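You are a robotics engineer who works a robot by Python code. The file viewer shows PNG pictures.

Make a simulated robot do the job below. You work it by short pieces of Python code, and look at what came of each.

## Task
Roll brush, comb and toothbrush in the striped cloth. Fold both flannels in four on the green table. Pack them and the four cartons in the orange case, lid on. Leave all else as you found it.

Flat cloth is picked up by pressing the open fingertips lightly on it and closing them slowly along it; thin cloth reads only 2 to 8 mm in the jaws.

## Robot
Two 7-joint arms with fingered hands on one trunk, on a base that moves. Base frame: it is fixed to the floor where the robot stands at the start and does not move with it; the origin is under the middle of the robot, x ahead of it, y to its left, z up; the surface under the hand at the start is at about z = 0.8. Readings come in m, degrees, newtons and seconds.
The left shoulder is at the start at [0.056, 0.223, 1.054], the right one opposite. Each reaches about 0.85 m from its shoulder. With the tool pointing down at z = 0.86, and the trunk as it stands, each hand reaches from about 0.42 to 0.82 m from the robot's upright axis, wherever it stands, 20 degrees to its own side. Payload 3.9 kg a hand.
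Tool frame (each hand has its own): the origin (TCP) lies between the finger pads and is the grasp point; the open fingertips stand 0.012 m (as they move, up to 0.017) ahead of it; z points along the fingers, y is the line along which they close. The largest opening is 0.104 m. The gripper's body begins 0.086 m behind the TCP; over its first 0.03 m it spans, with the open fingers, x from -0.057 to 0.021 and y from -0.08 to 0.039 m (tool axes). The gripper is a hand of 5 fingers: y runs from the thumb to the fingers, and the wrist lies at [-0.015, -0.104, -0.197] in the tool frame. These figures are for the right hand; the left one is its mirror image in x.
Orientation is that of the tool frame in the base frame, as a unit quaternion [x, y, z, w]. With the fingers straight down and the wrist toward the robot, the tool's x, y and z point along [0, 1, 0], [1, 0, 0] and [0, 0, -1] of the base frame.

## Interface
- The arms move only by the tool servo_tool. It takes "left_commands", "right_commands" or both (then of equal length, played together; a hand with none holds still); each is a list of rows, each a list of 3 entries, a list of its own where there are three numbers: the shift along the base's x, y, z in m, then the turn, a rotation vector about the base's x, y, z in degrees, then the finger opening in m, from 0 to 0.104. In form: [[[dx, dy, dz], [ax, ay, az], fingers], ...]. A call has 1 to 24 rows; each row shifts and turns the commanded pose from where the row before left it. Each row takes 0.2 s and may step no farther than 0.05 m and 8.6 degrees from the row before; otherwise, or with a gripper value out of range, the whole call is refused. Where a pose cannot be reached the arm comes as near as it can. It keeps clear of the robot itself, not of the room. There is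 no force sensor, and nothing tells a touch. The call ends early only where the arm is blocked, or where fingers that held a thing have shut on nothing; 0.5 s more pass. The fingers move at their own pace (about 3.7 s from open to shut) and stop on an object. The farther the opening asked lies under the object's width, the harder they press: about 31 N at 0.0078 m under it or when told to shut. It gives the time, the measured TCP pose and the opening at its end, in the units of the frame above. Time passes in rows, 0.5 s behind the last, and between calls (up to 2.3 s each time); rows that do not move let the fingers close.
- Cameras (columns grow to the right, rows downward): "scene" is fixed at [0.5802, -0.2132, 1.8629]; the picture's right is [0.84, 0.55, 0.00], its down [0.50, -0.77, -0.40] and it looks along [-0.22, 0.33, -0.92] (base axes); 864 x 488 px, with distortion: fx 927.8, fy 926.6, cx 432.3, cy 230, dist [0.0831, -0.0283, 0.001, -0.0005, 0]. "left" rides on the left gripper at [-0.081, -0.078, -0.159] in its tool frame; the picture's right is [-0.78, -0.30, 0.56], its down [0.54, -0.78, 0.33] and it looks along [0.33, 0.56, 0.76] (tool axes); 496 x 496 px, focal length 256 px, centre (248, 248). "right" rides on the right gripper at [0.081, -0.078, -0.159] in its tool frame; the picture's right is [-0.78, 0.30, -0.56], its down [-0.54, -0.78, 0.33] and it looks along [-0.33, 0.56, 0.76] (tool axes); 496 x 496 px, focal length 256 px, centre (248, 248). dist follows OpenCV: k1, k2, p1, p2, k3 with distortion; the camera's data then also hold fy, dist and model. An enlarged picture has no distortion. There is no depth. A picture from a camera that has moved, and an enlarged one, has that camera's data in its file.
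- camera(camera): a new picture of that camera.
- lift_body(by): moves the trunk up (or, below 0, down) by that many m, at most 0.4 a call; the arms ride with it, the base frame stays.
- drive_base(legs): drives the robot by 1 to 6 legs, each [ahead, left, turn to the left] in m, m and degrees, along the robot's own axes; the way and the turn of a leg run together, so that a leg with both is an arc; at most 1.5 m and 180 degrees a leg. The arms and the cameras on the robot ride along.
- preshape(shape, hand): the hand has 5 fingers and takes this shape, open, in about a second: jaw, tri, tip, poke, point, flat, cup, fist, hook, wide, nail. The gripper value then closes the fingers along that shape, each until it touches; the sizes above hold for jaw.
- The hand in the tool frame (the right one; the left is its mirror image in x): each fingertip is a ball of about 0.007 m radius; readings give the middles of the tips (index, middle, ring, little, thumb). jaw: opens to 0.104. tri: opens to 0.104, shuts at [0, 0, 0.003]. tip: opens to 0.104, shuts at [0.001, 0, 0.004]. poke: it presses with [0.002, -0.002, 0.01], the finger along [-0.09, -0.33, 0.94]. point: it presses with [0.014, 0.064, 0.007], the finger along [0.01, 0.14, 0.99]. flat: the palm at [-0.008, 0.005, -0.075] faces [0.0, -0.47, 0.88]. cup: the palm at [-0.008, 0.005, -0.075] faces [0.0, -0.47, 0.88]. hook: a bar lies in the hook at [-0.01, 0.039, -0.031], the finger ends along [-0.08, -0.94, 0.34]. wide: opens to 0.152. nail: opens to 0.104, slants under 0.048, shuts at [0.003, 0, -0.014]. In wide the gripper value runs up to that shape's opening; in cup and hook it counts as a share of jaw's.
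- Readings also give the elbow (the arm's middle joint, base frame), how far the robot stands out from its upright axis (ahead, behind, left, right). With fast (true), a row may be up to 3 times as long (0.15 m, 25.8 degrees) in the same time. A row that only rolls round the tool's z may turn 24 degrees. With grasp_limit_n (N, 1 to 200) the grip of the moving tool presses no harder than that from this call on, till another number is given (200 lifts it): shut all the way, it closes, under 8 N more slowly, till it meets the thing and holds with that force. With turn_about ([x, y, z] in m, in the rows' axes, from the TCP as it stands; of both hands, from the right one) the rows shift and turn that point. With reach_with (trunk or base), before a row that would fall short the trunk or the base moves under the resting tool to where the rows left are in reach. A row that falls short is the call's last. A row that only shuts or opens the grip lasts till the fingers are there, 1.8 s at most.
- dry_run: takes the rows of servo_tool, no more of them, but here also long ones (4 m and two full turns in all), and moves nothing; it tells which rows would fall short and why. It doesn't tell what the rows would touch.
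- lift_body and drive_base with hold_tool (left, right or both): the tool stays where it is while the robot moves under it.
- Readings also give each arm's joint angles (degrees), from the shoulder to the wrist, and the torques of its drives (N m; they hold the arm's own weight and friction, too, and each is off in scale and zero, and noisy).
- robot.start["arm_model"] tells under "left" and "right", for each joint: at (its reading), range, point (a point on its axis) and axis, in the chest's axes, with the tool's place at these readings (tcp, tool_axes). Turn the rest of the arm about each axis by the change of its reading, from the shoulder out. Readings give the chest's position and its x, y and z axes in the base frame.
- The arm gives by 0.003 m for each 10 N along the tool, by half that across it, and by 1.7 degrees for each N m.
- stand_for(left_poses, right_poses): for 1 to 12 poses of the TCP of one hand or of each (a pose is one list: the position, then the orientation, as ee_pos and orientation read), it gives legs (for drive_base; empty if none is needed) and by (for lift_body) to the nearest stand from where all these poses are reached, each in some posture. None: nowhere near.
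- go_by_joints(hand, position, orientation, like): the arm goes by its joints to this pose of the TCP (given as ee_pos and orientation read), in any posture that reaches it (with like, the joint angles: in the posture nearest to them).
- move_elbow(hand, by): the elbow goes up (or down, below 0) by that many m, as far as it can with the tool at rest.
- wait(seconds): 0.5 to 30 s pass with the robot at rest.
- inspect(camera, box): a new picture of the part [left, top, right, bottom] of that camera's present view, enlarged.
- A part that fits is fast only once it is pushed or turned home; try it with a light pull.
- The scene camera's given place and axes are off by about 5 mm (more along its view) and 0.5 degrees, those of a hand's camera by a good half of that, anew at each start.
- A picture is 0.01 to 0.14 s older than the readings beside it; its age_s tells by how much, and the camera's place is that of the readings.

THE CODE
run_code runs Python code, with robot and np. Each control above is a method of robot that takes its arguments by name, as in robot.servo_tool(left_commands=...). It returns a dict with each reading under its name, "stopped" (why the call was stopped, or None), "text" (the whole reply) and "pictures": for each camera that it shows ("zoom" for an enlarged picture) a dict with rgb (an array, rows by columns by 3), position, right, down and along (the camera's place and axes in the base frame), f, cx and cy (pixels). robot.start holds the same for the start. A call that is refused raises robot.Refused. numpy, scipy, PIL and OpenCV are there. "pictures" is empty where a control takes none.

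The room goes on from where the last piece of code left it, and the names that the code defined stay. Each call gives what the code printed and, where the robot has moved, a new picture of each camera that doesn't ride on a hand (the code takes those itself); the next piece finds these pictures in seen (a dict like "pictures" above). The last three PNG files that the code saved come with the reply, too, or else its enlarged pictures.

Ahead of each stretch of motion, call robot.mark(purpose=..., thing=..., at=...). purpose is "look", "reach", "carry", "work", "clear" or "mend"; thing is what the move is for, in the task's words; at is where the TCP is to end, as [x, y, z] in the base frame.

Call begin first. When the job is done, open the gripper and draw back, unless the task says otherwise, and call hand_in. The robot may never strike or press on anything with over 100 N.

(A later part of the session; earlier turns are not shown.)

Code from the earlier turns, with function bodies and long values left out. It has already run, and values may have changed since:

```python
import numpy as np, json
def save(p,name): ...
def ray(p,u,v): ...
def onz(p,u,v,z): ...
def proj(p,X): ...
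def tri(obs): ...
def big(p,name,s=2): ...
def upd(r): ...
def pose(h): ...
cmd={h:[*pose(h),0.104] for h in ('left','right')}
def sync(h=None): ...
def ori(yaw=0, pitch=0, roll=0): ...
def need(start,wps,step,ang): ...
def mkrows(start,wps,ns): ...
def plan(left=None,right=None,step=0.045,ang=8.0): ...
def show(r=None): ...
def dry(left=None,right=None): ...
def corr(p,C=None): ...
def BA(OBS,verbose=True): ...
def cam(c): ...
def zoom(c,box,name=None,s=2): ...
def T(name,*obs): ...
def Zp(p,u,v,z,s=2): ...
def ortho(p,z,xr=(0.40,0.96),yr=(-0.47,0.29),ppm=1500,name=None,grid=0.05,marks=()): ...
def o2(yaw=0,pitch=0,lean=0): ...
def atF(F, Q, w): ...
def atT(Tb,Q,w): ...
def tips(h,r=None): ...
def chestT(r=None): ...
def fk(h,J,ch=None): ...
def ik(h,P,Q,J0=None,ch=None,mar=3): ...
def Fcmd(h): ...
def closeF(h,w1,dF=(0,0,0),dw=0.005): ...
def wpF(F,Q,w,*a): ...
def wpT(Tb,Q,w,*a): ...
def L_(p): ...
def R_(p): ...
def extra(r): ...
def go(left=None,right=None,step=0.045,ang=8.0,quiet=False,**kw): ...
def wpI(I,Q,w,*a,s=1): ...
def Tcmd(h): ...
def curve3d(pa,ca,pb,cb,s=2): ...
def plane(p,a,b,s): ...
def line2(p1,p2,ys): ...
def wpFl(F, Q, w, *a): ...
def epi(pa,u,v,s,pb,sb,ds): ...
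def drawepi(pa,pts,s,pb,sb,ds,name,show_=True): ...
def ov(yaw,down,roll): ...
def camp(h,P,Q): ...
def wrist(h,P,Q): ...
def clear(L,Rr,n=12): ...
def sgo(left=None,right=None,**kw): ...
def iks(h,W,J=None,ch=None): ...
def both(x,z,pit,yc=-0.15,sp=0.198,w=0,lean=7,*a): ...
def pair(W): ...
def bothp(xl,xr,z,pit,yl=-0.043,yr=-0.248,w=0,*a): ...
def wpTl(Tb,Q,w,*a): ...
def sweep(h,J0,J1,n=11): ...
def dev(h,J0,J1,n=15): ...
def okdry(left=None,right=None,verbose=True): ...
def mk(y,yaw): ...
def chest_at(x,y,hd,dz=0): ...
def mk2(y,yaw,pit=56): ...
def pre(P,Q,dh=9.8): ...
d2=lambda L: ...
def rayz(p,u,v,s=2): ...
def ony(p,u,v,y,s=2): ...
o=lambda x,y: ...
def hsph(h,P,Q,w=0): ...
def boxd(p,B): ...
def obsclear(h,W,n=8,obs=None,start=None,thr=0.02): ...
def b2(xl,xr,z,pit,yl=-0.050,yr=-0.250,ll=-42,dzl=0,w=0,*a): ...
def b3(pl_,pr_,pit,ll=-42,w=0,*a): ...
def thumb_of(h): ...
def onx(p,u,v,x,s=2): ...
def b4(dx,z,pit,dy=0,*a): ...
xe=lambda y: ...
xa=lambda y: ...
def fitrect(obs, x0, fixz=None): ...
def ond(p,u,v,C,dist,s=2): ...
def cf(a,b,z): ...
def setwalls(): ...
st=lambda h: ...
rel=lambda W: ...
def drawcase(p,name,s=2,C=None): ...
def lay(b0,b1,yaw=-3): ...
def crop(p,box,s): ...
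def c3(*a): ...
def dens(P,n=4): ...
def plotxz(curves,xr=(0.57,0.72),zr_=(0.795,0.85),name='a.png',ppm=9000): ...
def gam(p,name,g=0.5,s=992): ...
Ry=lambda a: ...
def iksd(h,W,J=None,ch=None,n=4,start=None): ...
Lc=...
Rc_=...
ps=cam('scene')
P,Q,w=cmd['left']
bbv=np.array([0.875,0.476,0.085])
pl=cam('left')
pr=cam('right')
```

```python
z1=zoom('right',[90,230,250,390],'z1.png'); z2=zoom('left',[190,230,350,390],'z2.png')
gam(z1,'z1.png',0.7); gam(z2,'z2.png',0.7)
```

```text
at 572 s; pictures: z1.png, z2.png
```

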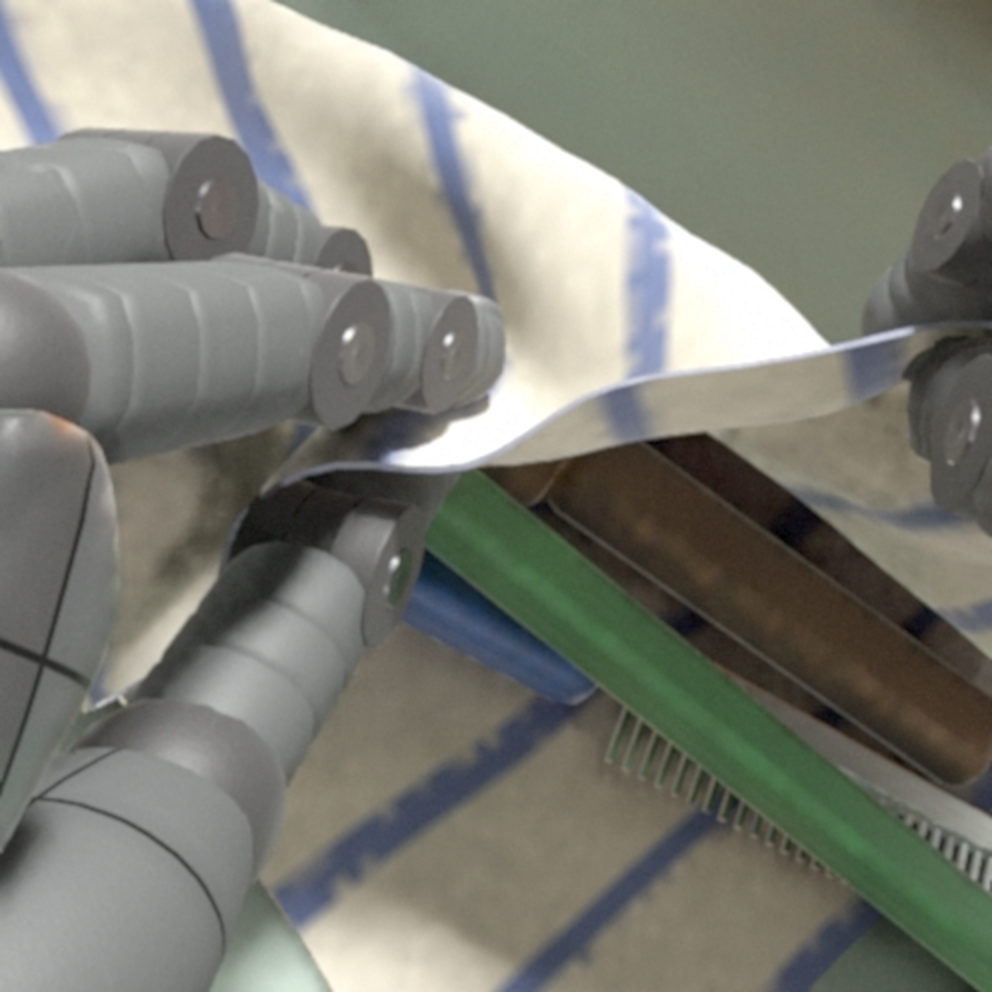

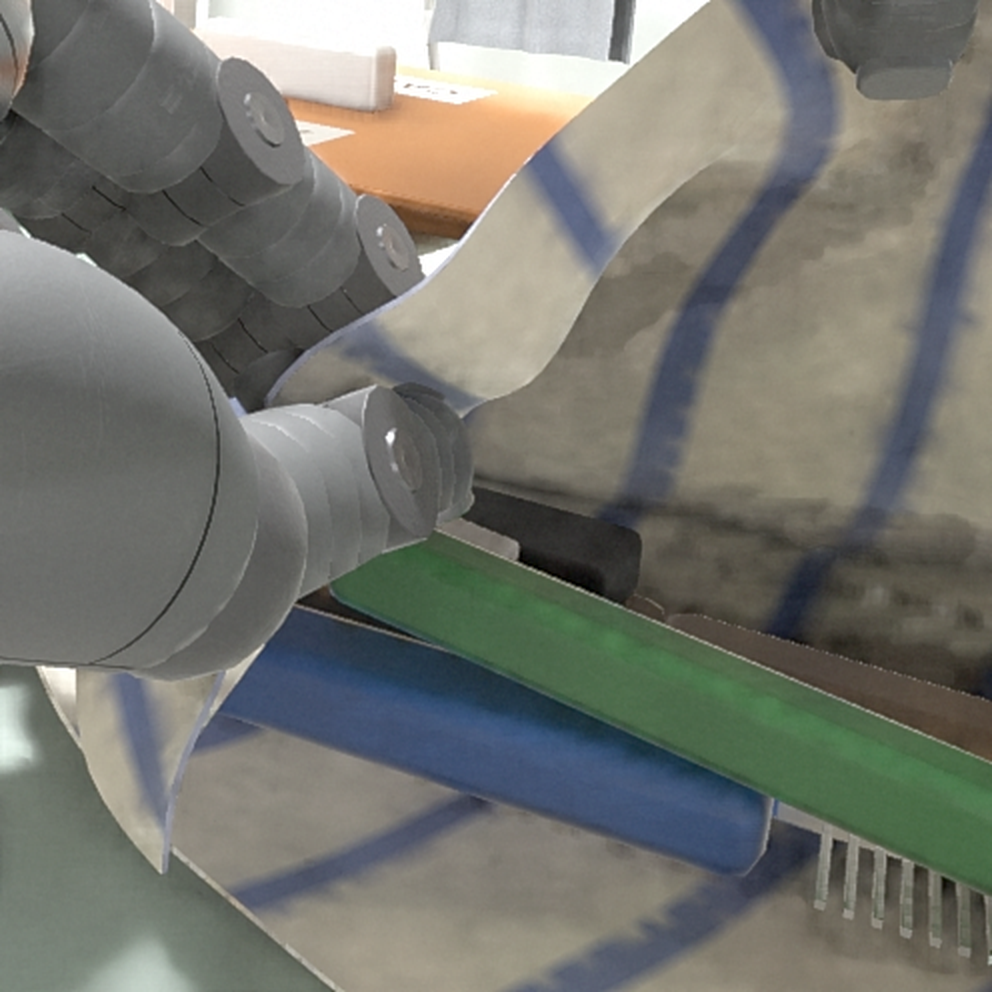

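```python
robot.mark(purpose='work',thing='striped cloth',at=[0.57,-0.06,0.895])
clear(Lc[:2],Rc_[:2])
sgo(left=Lc[:2],right=Rc_[:2],step=0.02,grasp_limit_n=15)
pl=cam('left'); pr=cam('right')
gam(pl,'l.png',0.8); gam(pr,'r.png',0.8)
```

```text
least gap (np.float64(0.037), 'cam', 'cam', 1.91) largest TCP distance 0.106
left [ 0.5672 -0.0625  0.896 ] err mm [-2.8 -2.5  1. ] deg [ 0.5 -0.1 -0.6] w 0.0 J [46.6, 20.3, -68.7, 115.8, -8.5, -80.6, 71.4] elb [0.327, 0.278, 0.94]
right [ 0.5821 -0.159   0.9004] err mm [-2.9  6.   0.4] deg [ 0.8 -0.   0.6] w 0.0015 J [65.8, 45.8, -69.3, 110.8, 50.1, -62.6, 46.2] elb [0.32, -0.486, 1.058]
t 574.0 base [0.0787, -0.042, -0.0] chest [0.0648, -0.0413, 1.163]
at 574 s; pictures: scene, l.png, r.png
```

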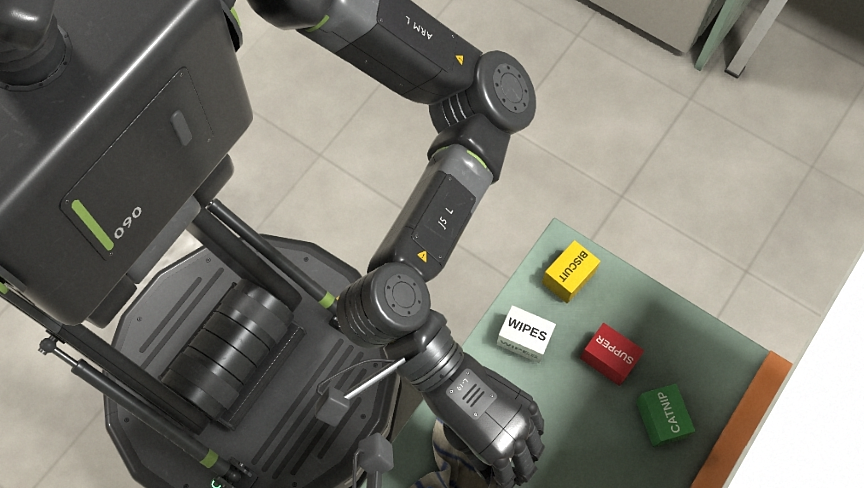

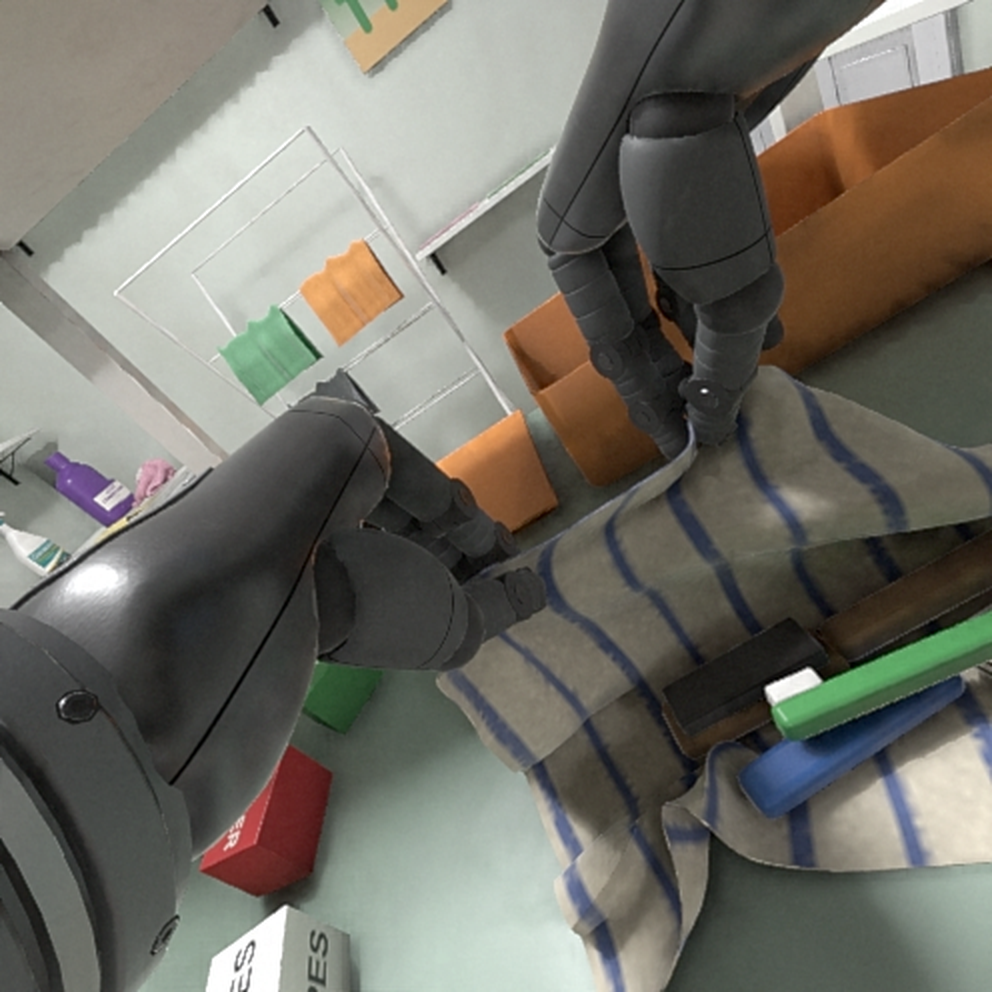

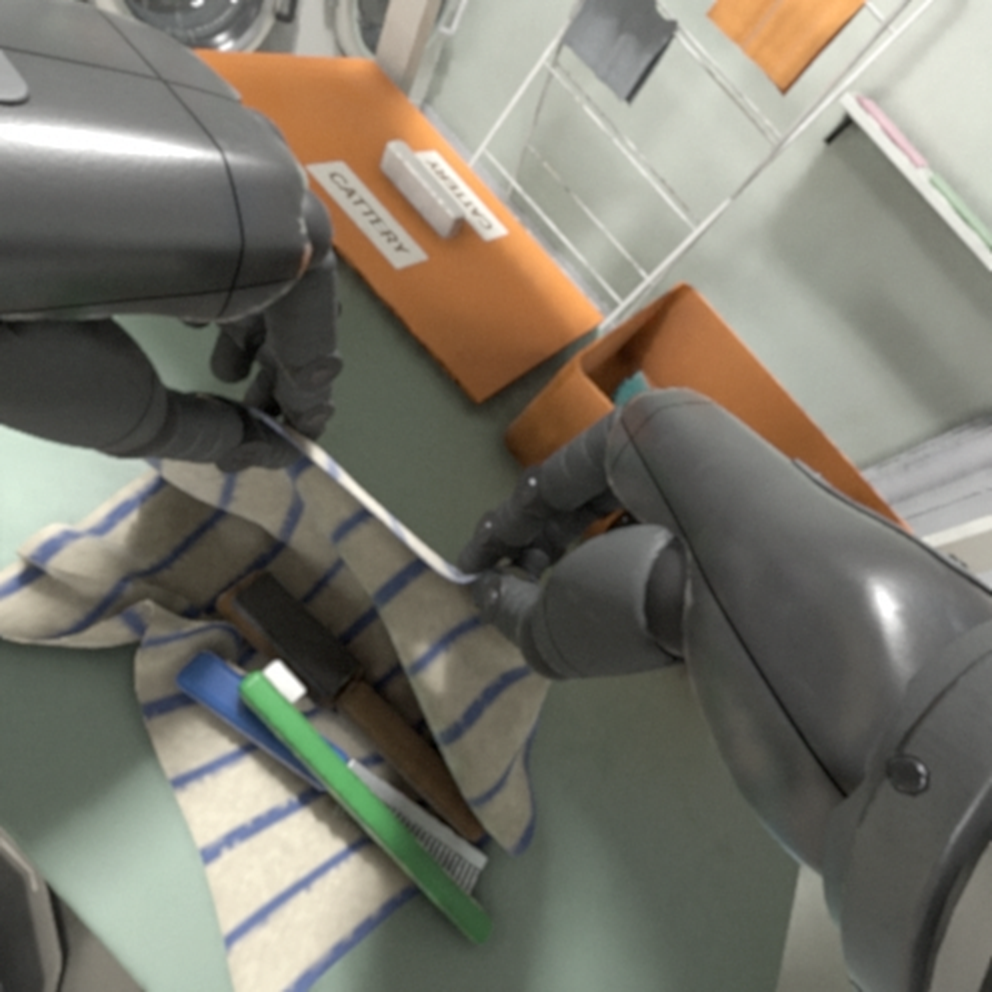

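```python
L=[(np.array([0.60,-0.060,0.888]),o2(-22,14,-8),0),(np.array([0.635,-0.059,0.865]),o2(-30,10,-6),0),(np.array([0.662,-0.058,0.838]),o2(-32,10,-6),0)]
Rr=[(np.array([0.605,-0.152,0.89]),o2(23,6,8),0),(np.array([0.637,-0.151,0.866]),o2(28,8,8),0),(np.array([0.662,-0.150,0.838]),o2(30,10,8),0)]
clear(L,Rr); obsclear('left',L,thr=0.03); obsclear('right',Rr,thr=0.03); print(okdry(L,Rr))
```

```text
least gap (np.float64(0.023), 'cam', 'cam', 0.73) largest TCP distance 0.105
left {'table': (0.0272, 't_t', np.float64(3.0))}
right {'table': (0.0272, 't_t', np.float64(3.0)), 'nearwall': (0.0124, 'lit', np.float64(3.0))}
True
at 574 s; pictures: scene
```

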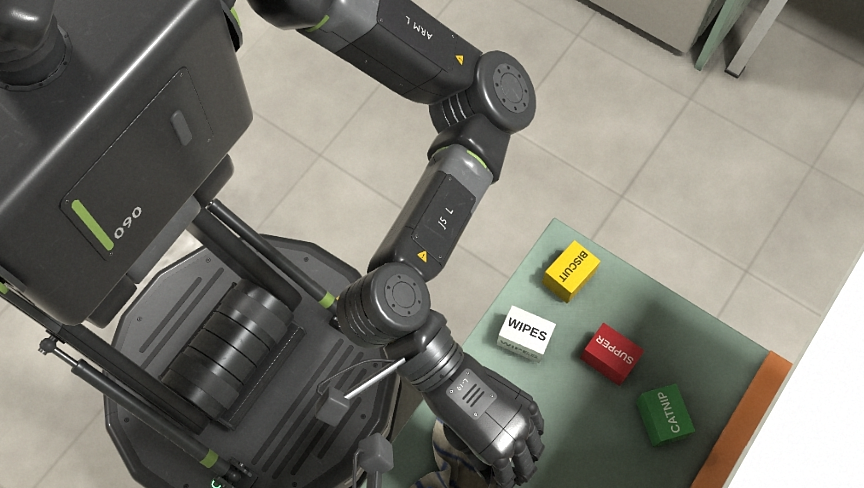

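```python
robot.mark(purpose='work',thing='striped cloth',at=[0.662,-0.15,0.838])
sgo(left=L,right=Rr,step=0.02,grasp_limit_n=15)
pl=cam('left'); pr=cam('right')
gam(pl,'l.png',0.8); gam(pr,'r.png',0.8)
```

```text
left [ 0.6599 -0.0583  0.8392] err mm [-2.1 -0.3  1.2] deg [-0.   0.1 -0.5] w 0.0 J [61.0, 21.4, -68.7, 82.6, 44.3, -48.6, 29.3] elb [0.373, 0.283, 1.004]
right [ 0.6613 -0.1488  0.8386] err mm [-0.7  1.2  0.6] deg [ 0.3 -0.1 -0.1] w 0.0015 J [62.0, 38.6, -70.9, 87.5, 59.1, -40.3, 20.7] elb [0.335, -0.454, 1.031]
t 576.1 base [0.0787, -0.042, 0.1] chest [0.0659, -0.0413, 1.1635]
at 576 s; pictures: scene, l.png, r.png
```

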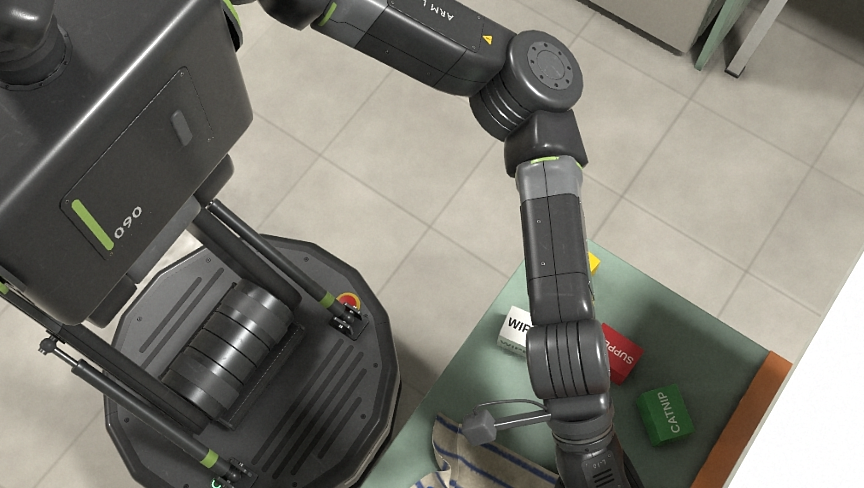

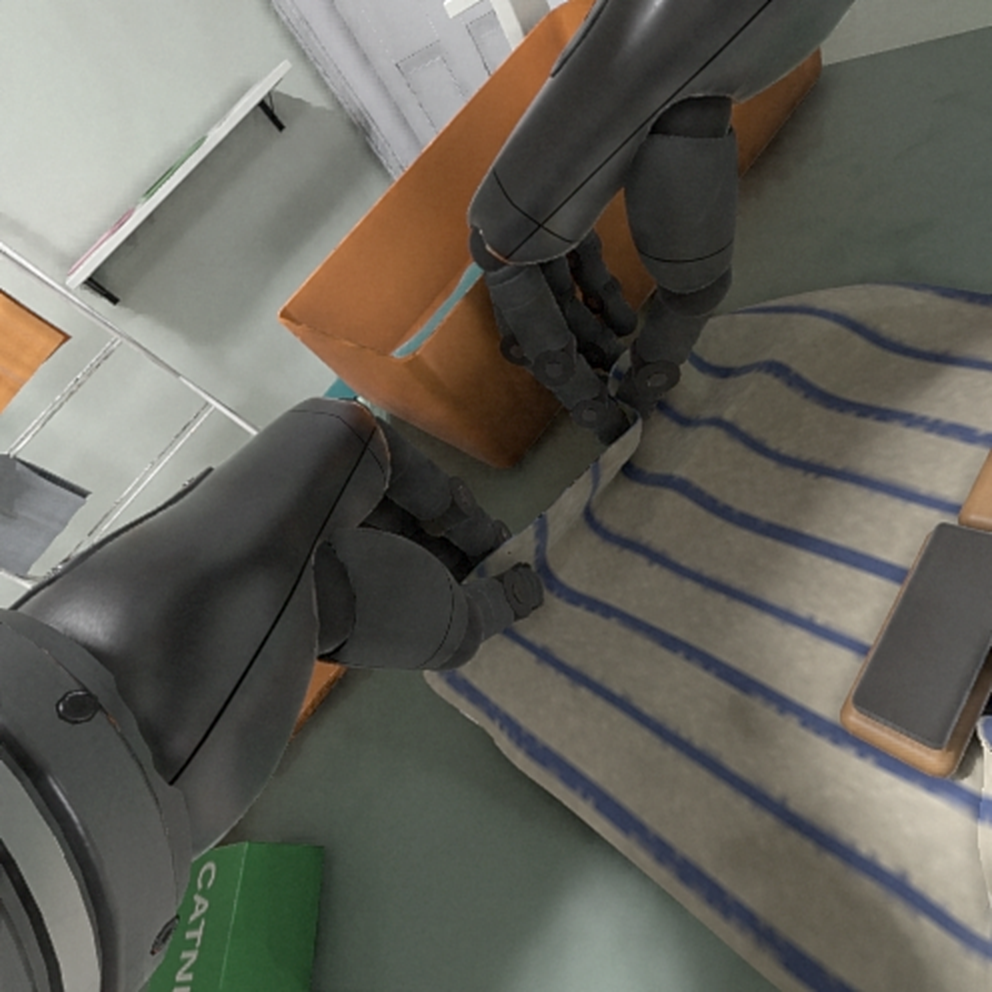

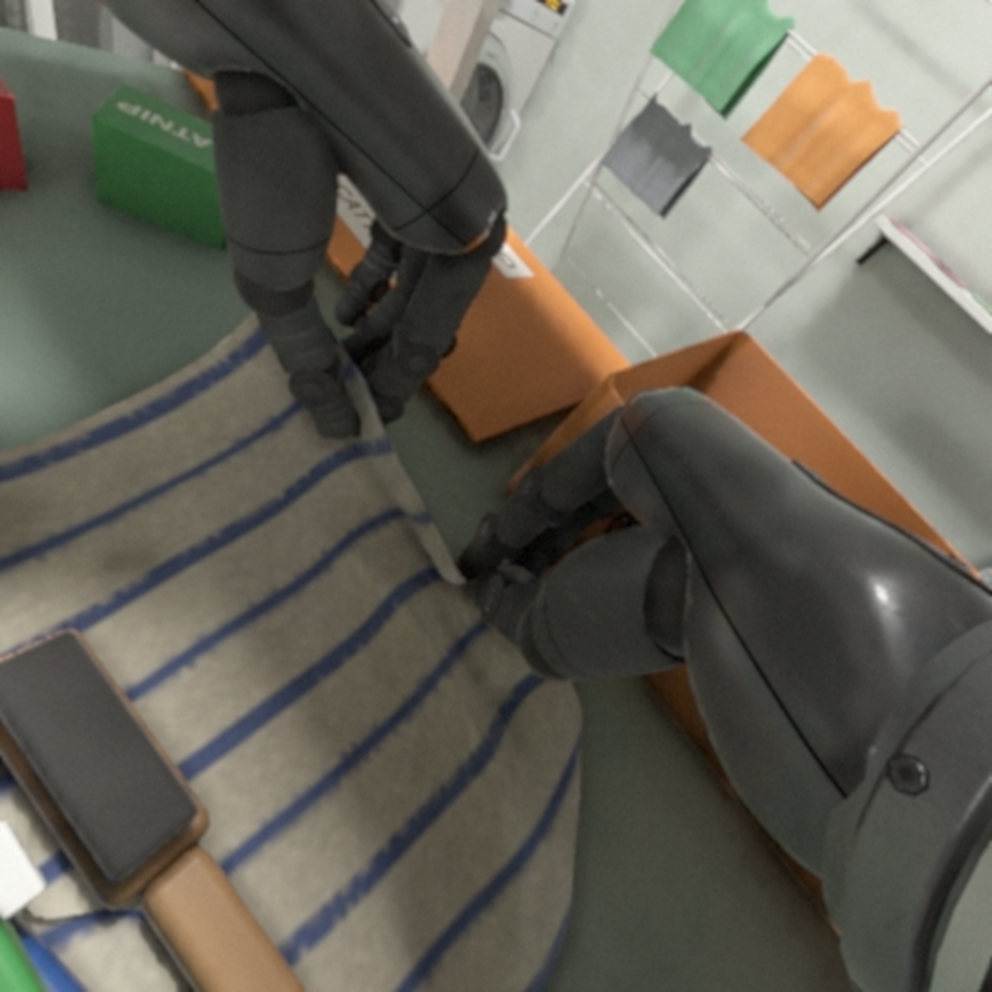

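```python
ps=cam('scene')
ortho(pl,0.803,(0.42,0.74),(-0.30,0.04),2600,'ol.png',0.02)
ortho(pr,0.803,(0.42,0.74),(-0.30,0.04),2600,'or.png',0.02)
pz=zoom('scene',[380,376,580,488],'z.png')
T('brush corner far-left',(pl,843,718,2),(pr,80,629,2))
T('brush head far-right',(pl,940,522,2),(pr,207,822,2))
```

```text
brush corner far-left [ 0.5571 -0.0859  0.8081] [[-0.5, -0.3], [-0.5, 0.3]]
brush head far-right [ 0.5582 -0.1519  0.8135] [[1.1, 0.3], [0.9, -0.8]]
at 576 s; pictures: ol.png, or.png, z.png
```

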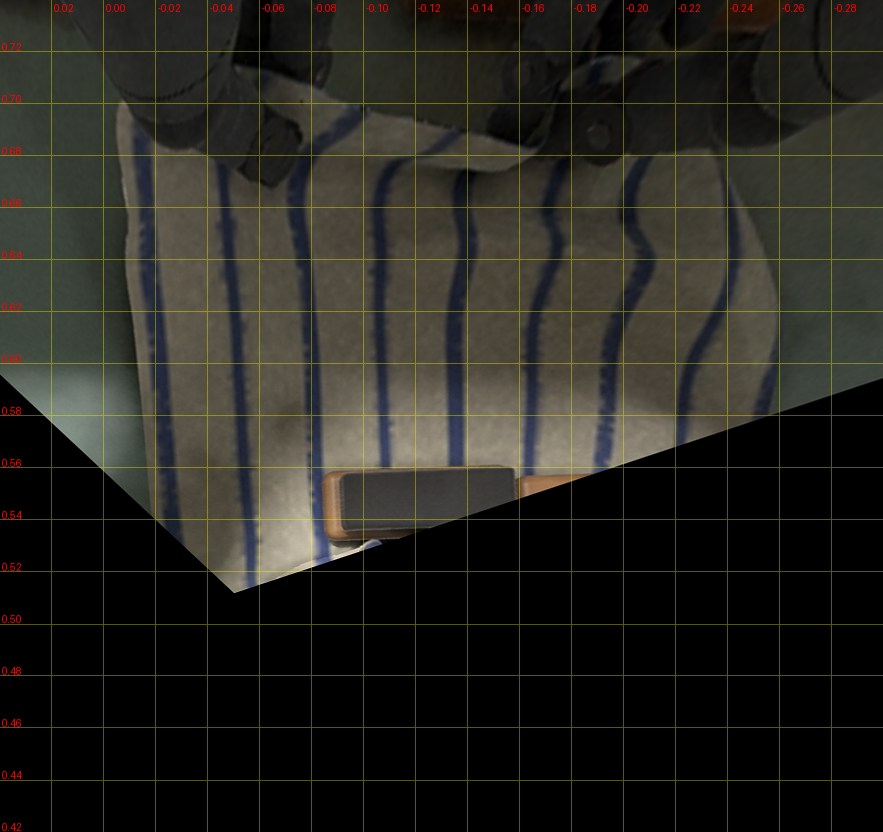

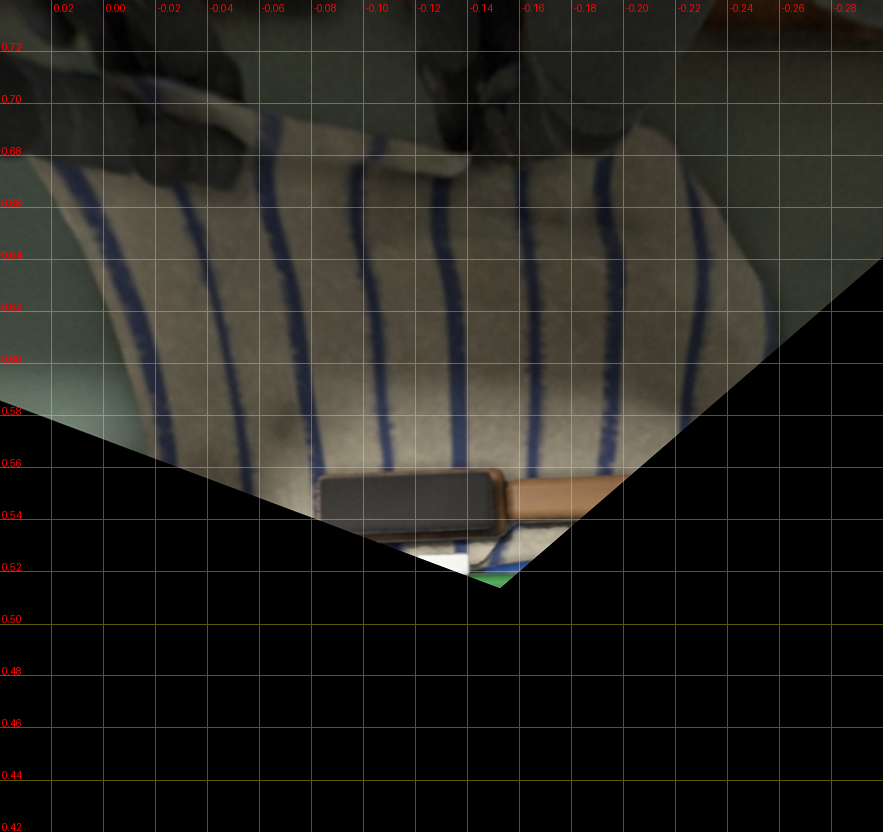

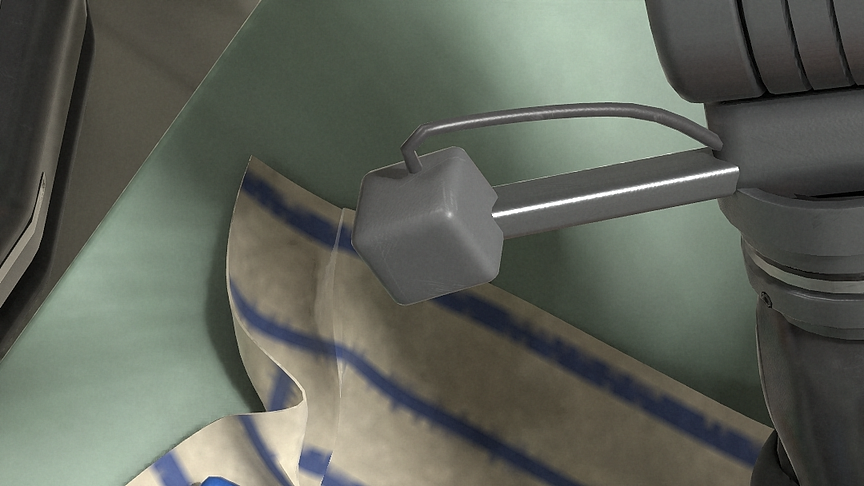

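```python
PL=cmd['left'][0].copy()
L=[(PL,cmd['left'][1],0,0.045,3),(PL,o2(-32,10,-12),0),(PL+[0.002,0.002,-0.003],o2(-30,10,-26),0),(PL+[0.004,0.004,-0.006],o2(-28,10,-38),0)]
Rr=[(np.array([0.660,-0.150,0.842]),o2(29,12,8),0.022,0.045,3),(np.array([0.657,-0.155,0.872]),o2(26,12,8),0.034),(np.array([0.59,-0.19,0.895]),o2(12,6,6),0.04),(np.array([0.505,-0.205,0.875]),o2(0,0,4),0.04)]
clear(L,Rr); obsclear('left',L,thr=0.03); obsclear('right',Rr,thr=0.03); print(okdry(L,Rr))
for nm,Pp in (('tb',[0.59,-0.16,0.812]),('br',[0.545,-0.13,0.812])):
    c0=cmd['left'],cmd['right']; cmd['left']=list(L[-1]); cmd['right']=[np.array(Pp)+[0,0,0.03],o2(0,0,4),0.03]
    clear(None,[(np.array(Pp),o2(0,0,4),0.03)]); cmd['left'],cmd['right']=c0
```

```text
least gap (np.float64(0.049), 'cam', 'cam', 0.73) largest TCP distance 0.225
left {'table': (0.0105, 't_r', np.float64(4.0))}
right {'table': (0.0274, 't_t', np.float64(0.14)), 'nearwall': (0.0116, 'lit', np.float64(1.0))}
True
least gap (np.float64(0.091), 'cam', 'cam', 0.64) largest TCP distance 0.132
least gap (np.float64(0.099), 'tip', 'idx', 1.0) largest TCP distance 0.144
at 576 s; pictures: scene
```

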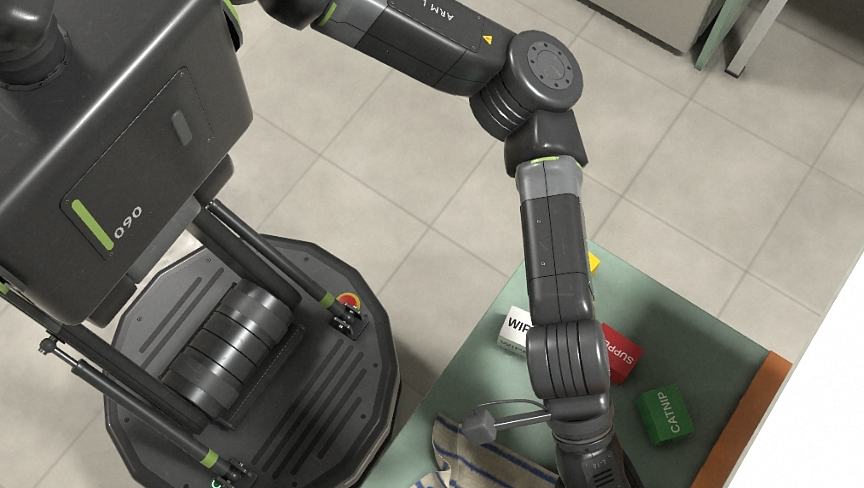

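```python
L=[(PL,cmd['left'][1],0,0.045,3),(PL,o2(-32,10,-9),0),(PL+[0.001,0.001,-0.002],o2(-31,10,-16),0),(PL+[0.002,0.002,-0.004],o2(-30,10,-23),0)]
robot.mark(purpose='reach',thing='toothbrush',at=[0.505,-0.205,0.875])
sgo(left=L,right=Rr,step=0.03)
pl=cam('left'); pr=cam('right')
gam(pl,'l.png',0.8); gam(pr,'r.png',0.8)
ortho(pr,0.806,(0.42,0.74),(-0.32,0.02),2600,'or.png',0.02)
```

```text
left [ 0.6626 -0.055   0.8343] err mm [-1.4  1.   0.3] deg [ 0.1 -0.5 -0.2] w 0.0 J [58.2, 22.9, -64.0, 75.2, 67.0, -40.1, 15.8] elb [0.364, 0.292, 0.994]
right [ 0.5031 -0.205   0.8749] err mm [-1.9  0.  -0.1] deg [ 0.1 -0.3 -0.1] w 0.0405 J [56.6, 51.9, -68.0, 128.7, 34.3, -81.6, 72.6] elb [0.28, -0.511, 1.04]
t 579.1 base [0.0787, -0.042, 0.1] chest [0.0645, -0.0412, 1.1631]
at 579 s; pictures: scene, l.png, r.png, or.png
```

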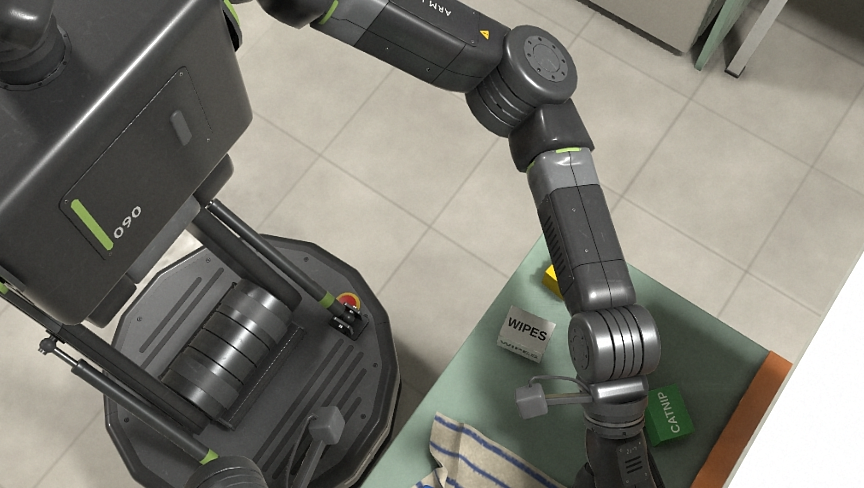

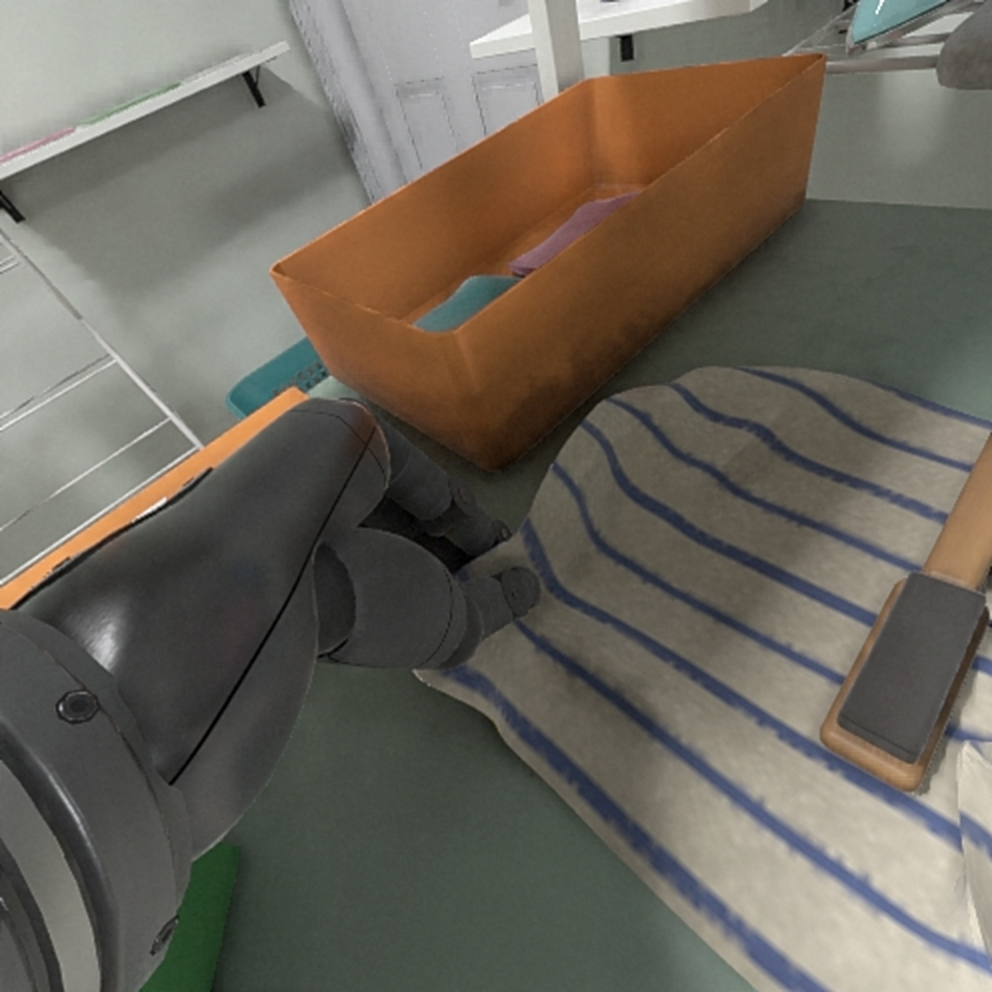

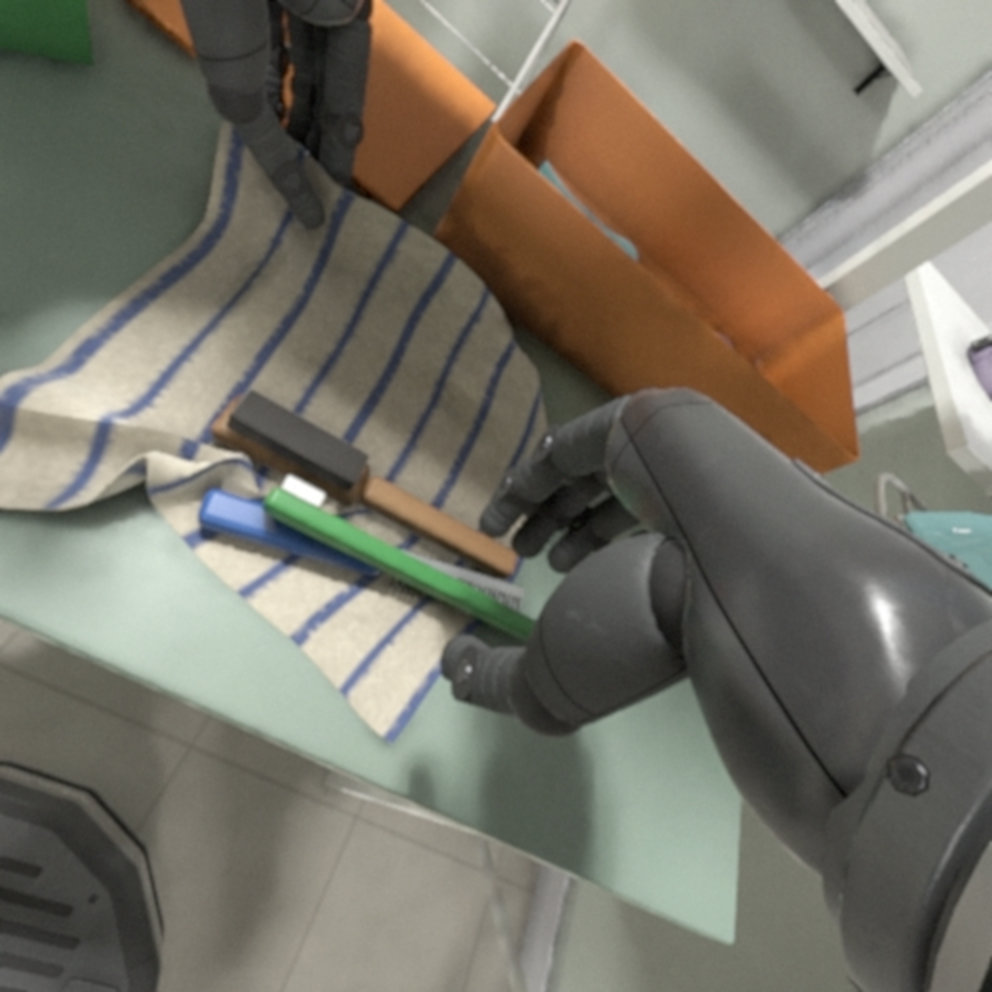

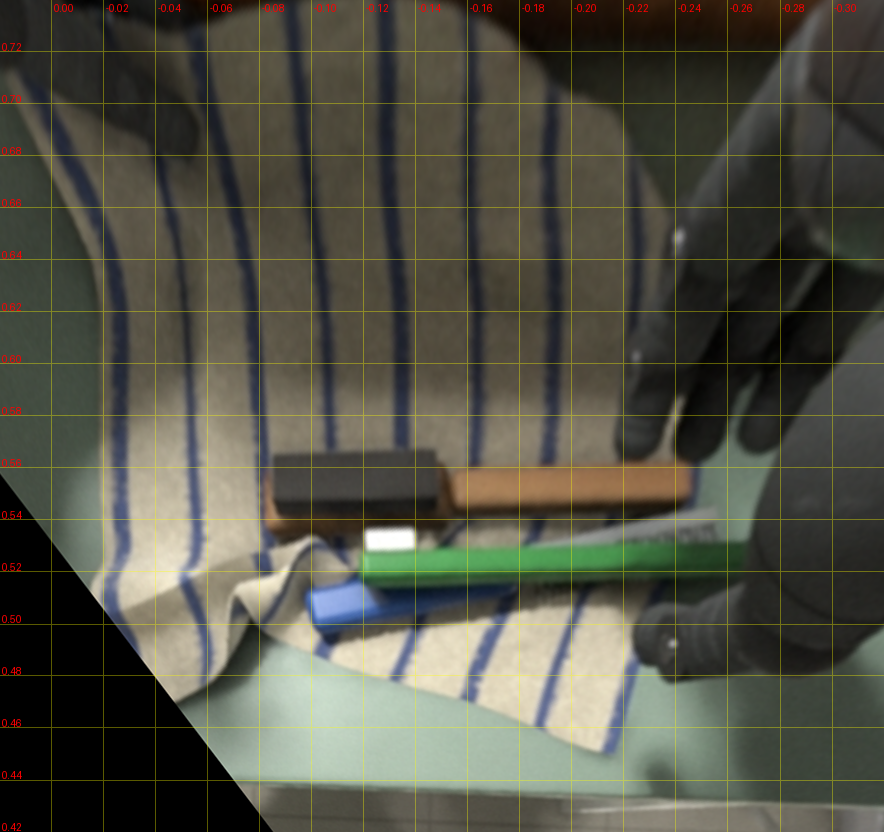

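```python
pr0=pr
z1=zoom('right',[60,180,200,320],'z1.png'); z2=zoom('right',[160,220,300,360],'z2.png')
gam(z1,'z1.png',0.8); gam(z2,'z2.png',0.8)
import re
for k in range(0,1): pass
```

```text
at 579 s; pictures: z1.png, z2.png
```

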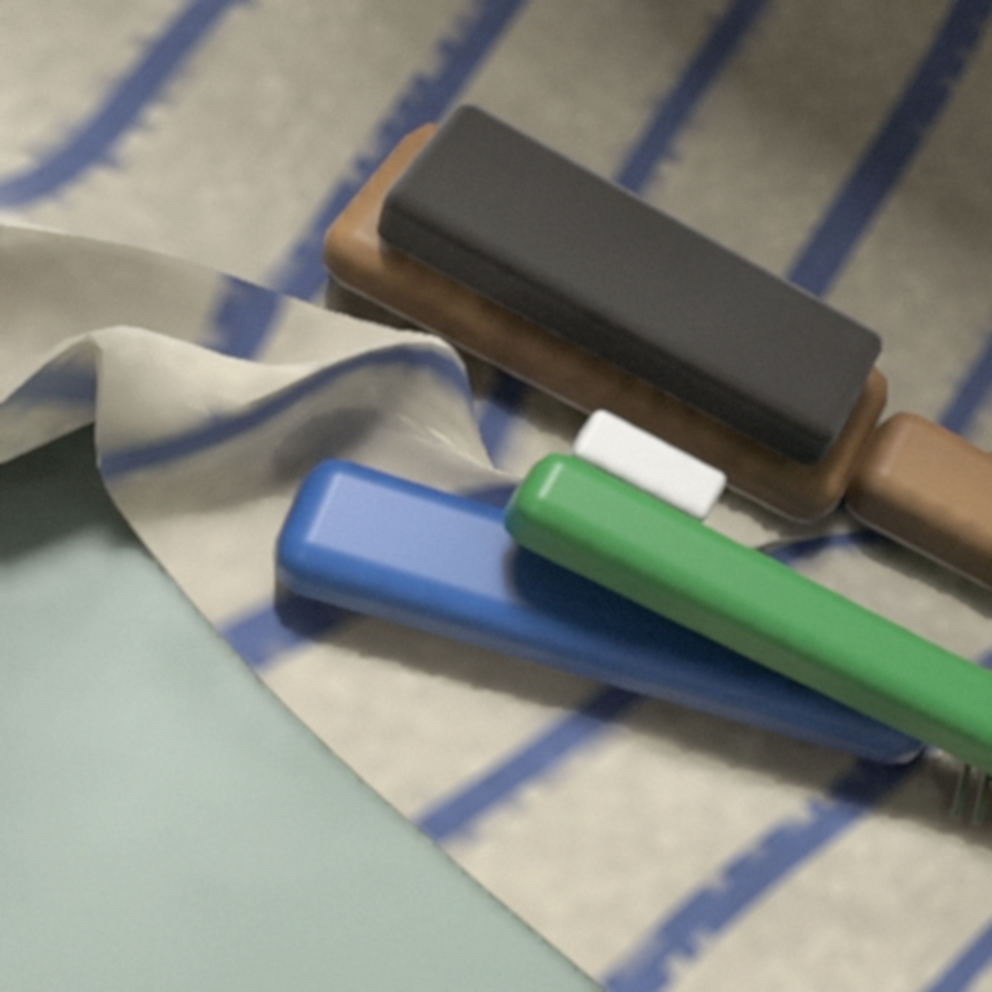

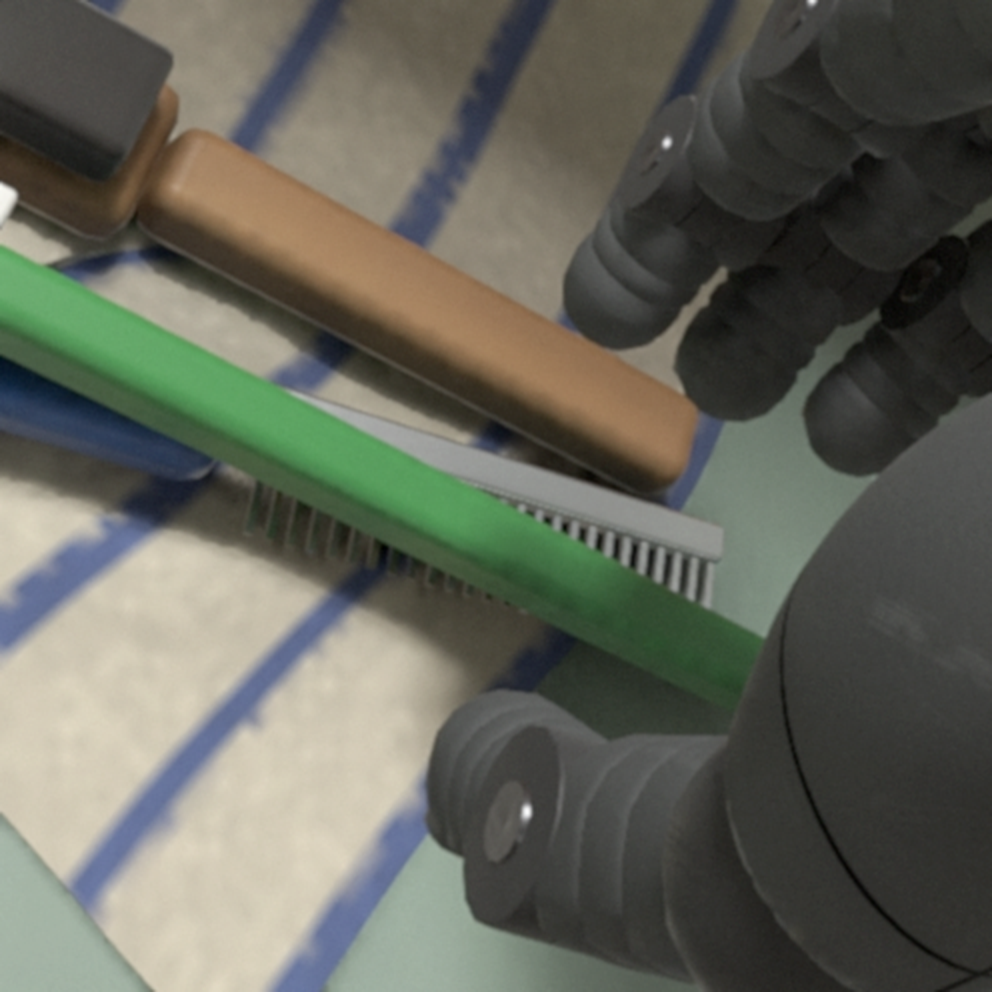

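```python
Q=o2(1,0,5)
robot.mark(purpose='reach',thing='toothbrush',at=[0.516,-0.178,0.845])
sgo(right=[(np.array([0.516,-0.178,0.845]),Q,0.028)],step=0.02)
pr=cam('right'); gam(pr,'r.png',0.8)
z3=zoom('right',[80,210,220,350],'z1.png'); gam(z3,'z1.png',0.8)
```

```text
left [ 0.6626 -0.0551  0.8345] err mm [-1.4  0.9  0.5] deg [ 0.2 -0.5 -0.1] w 0.0 J [58.2, 22.9, -64.0, 75.4, 66.8, -40.1, 15.9] elb [0.364, 0.292, 0.994]
right [ 0.5146 -0.1778  0.8446] err mm [-1.4  0.2 -0.4] deg [ 0.4 -0.2  0.2] w 0.027 J [54.0, 46.9, -69.9, 123.6, 30.0, -78.3, 72.7] elb [0.291, -0.491, 1.019]
t 580.2 base [0.0787, -0.042, -0.0] chest [0.0648, -0.0411, 1.1631]
at 580 s; pictures: scene, r.png, z1.png
```

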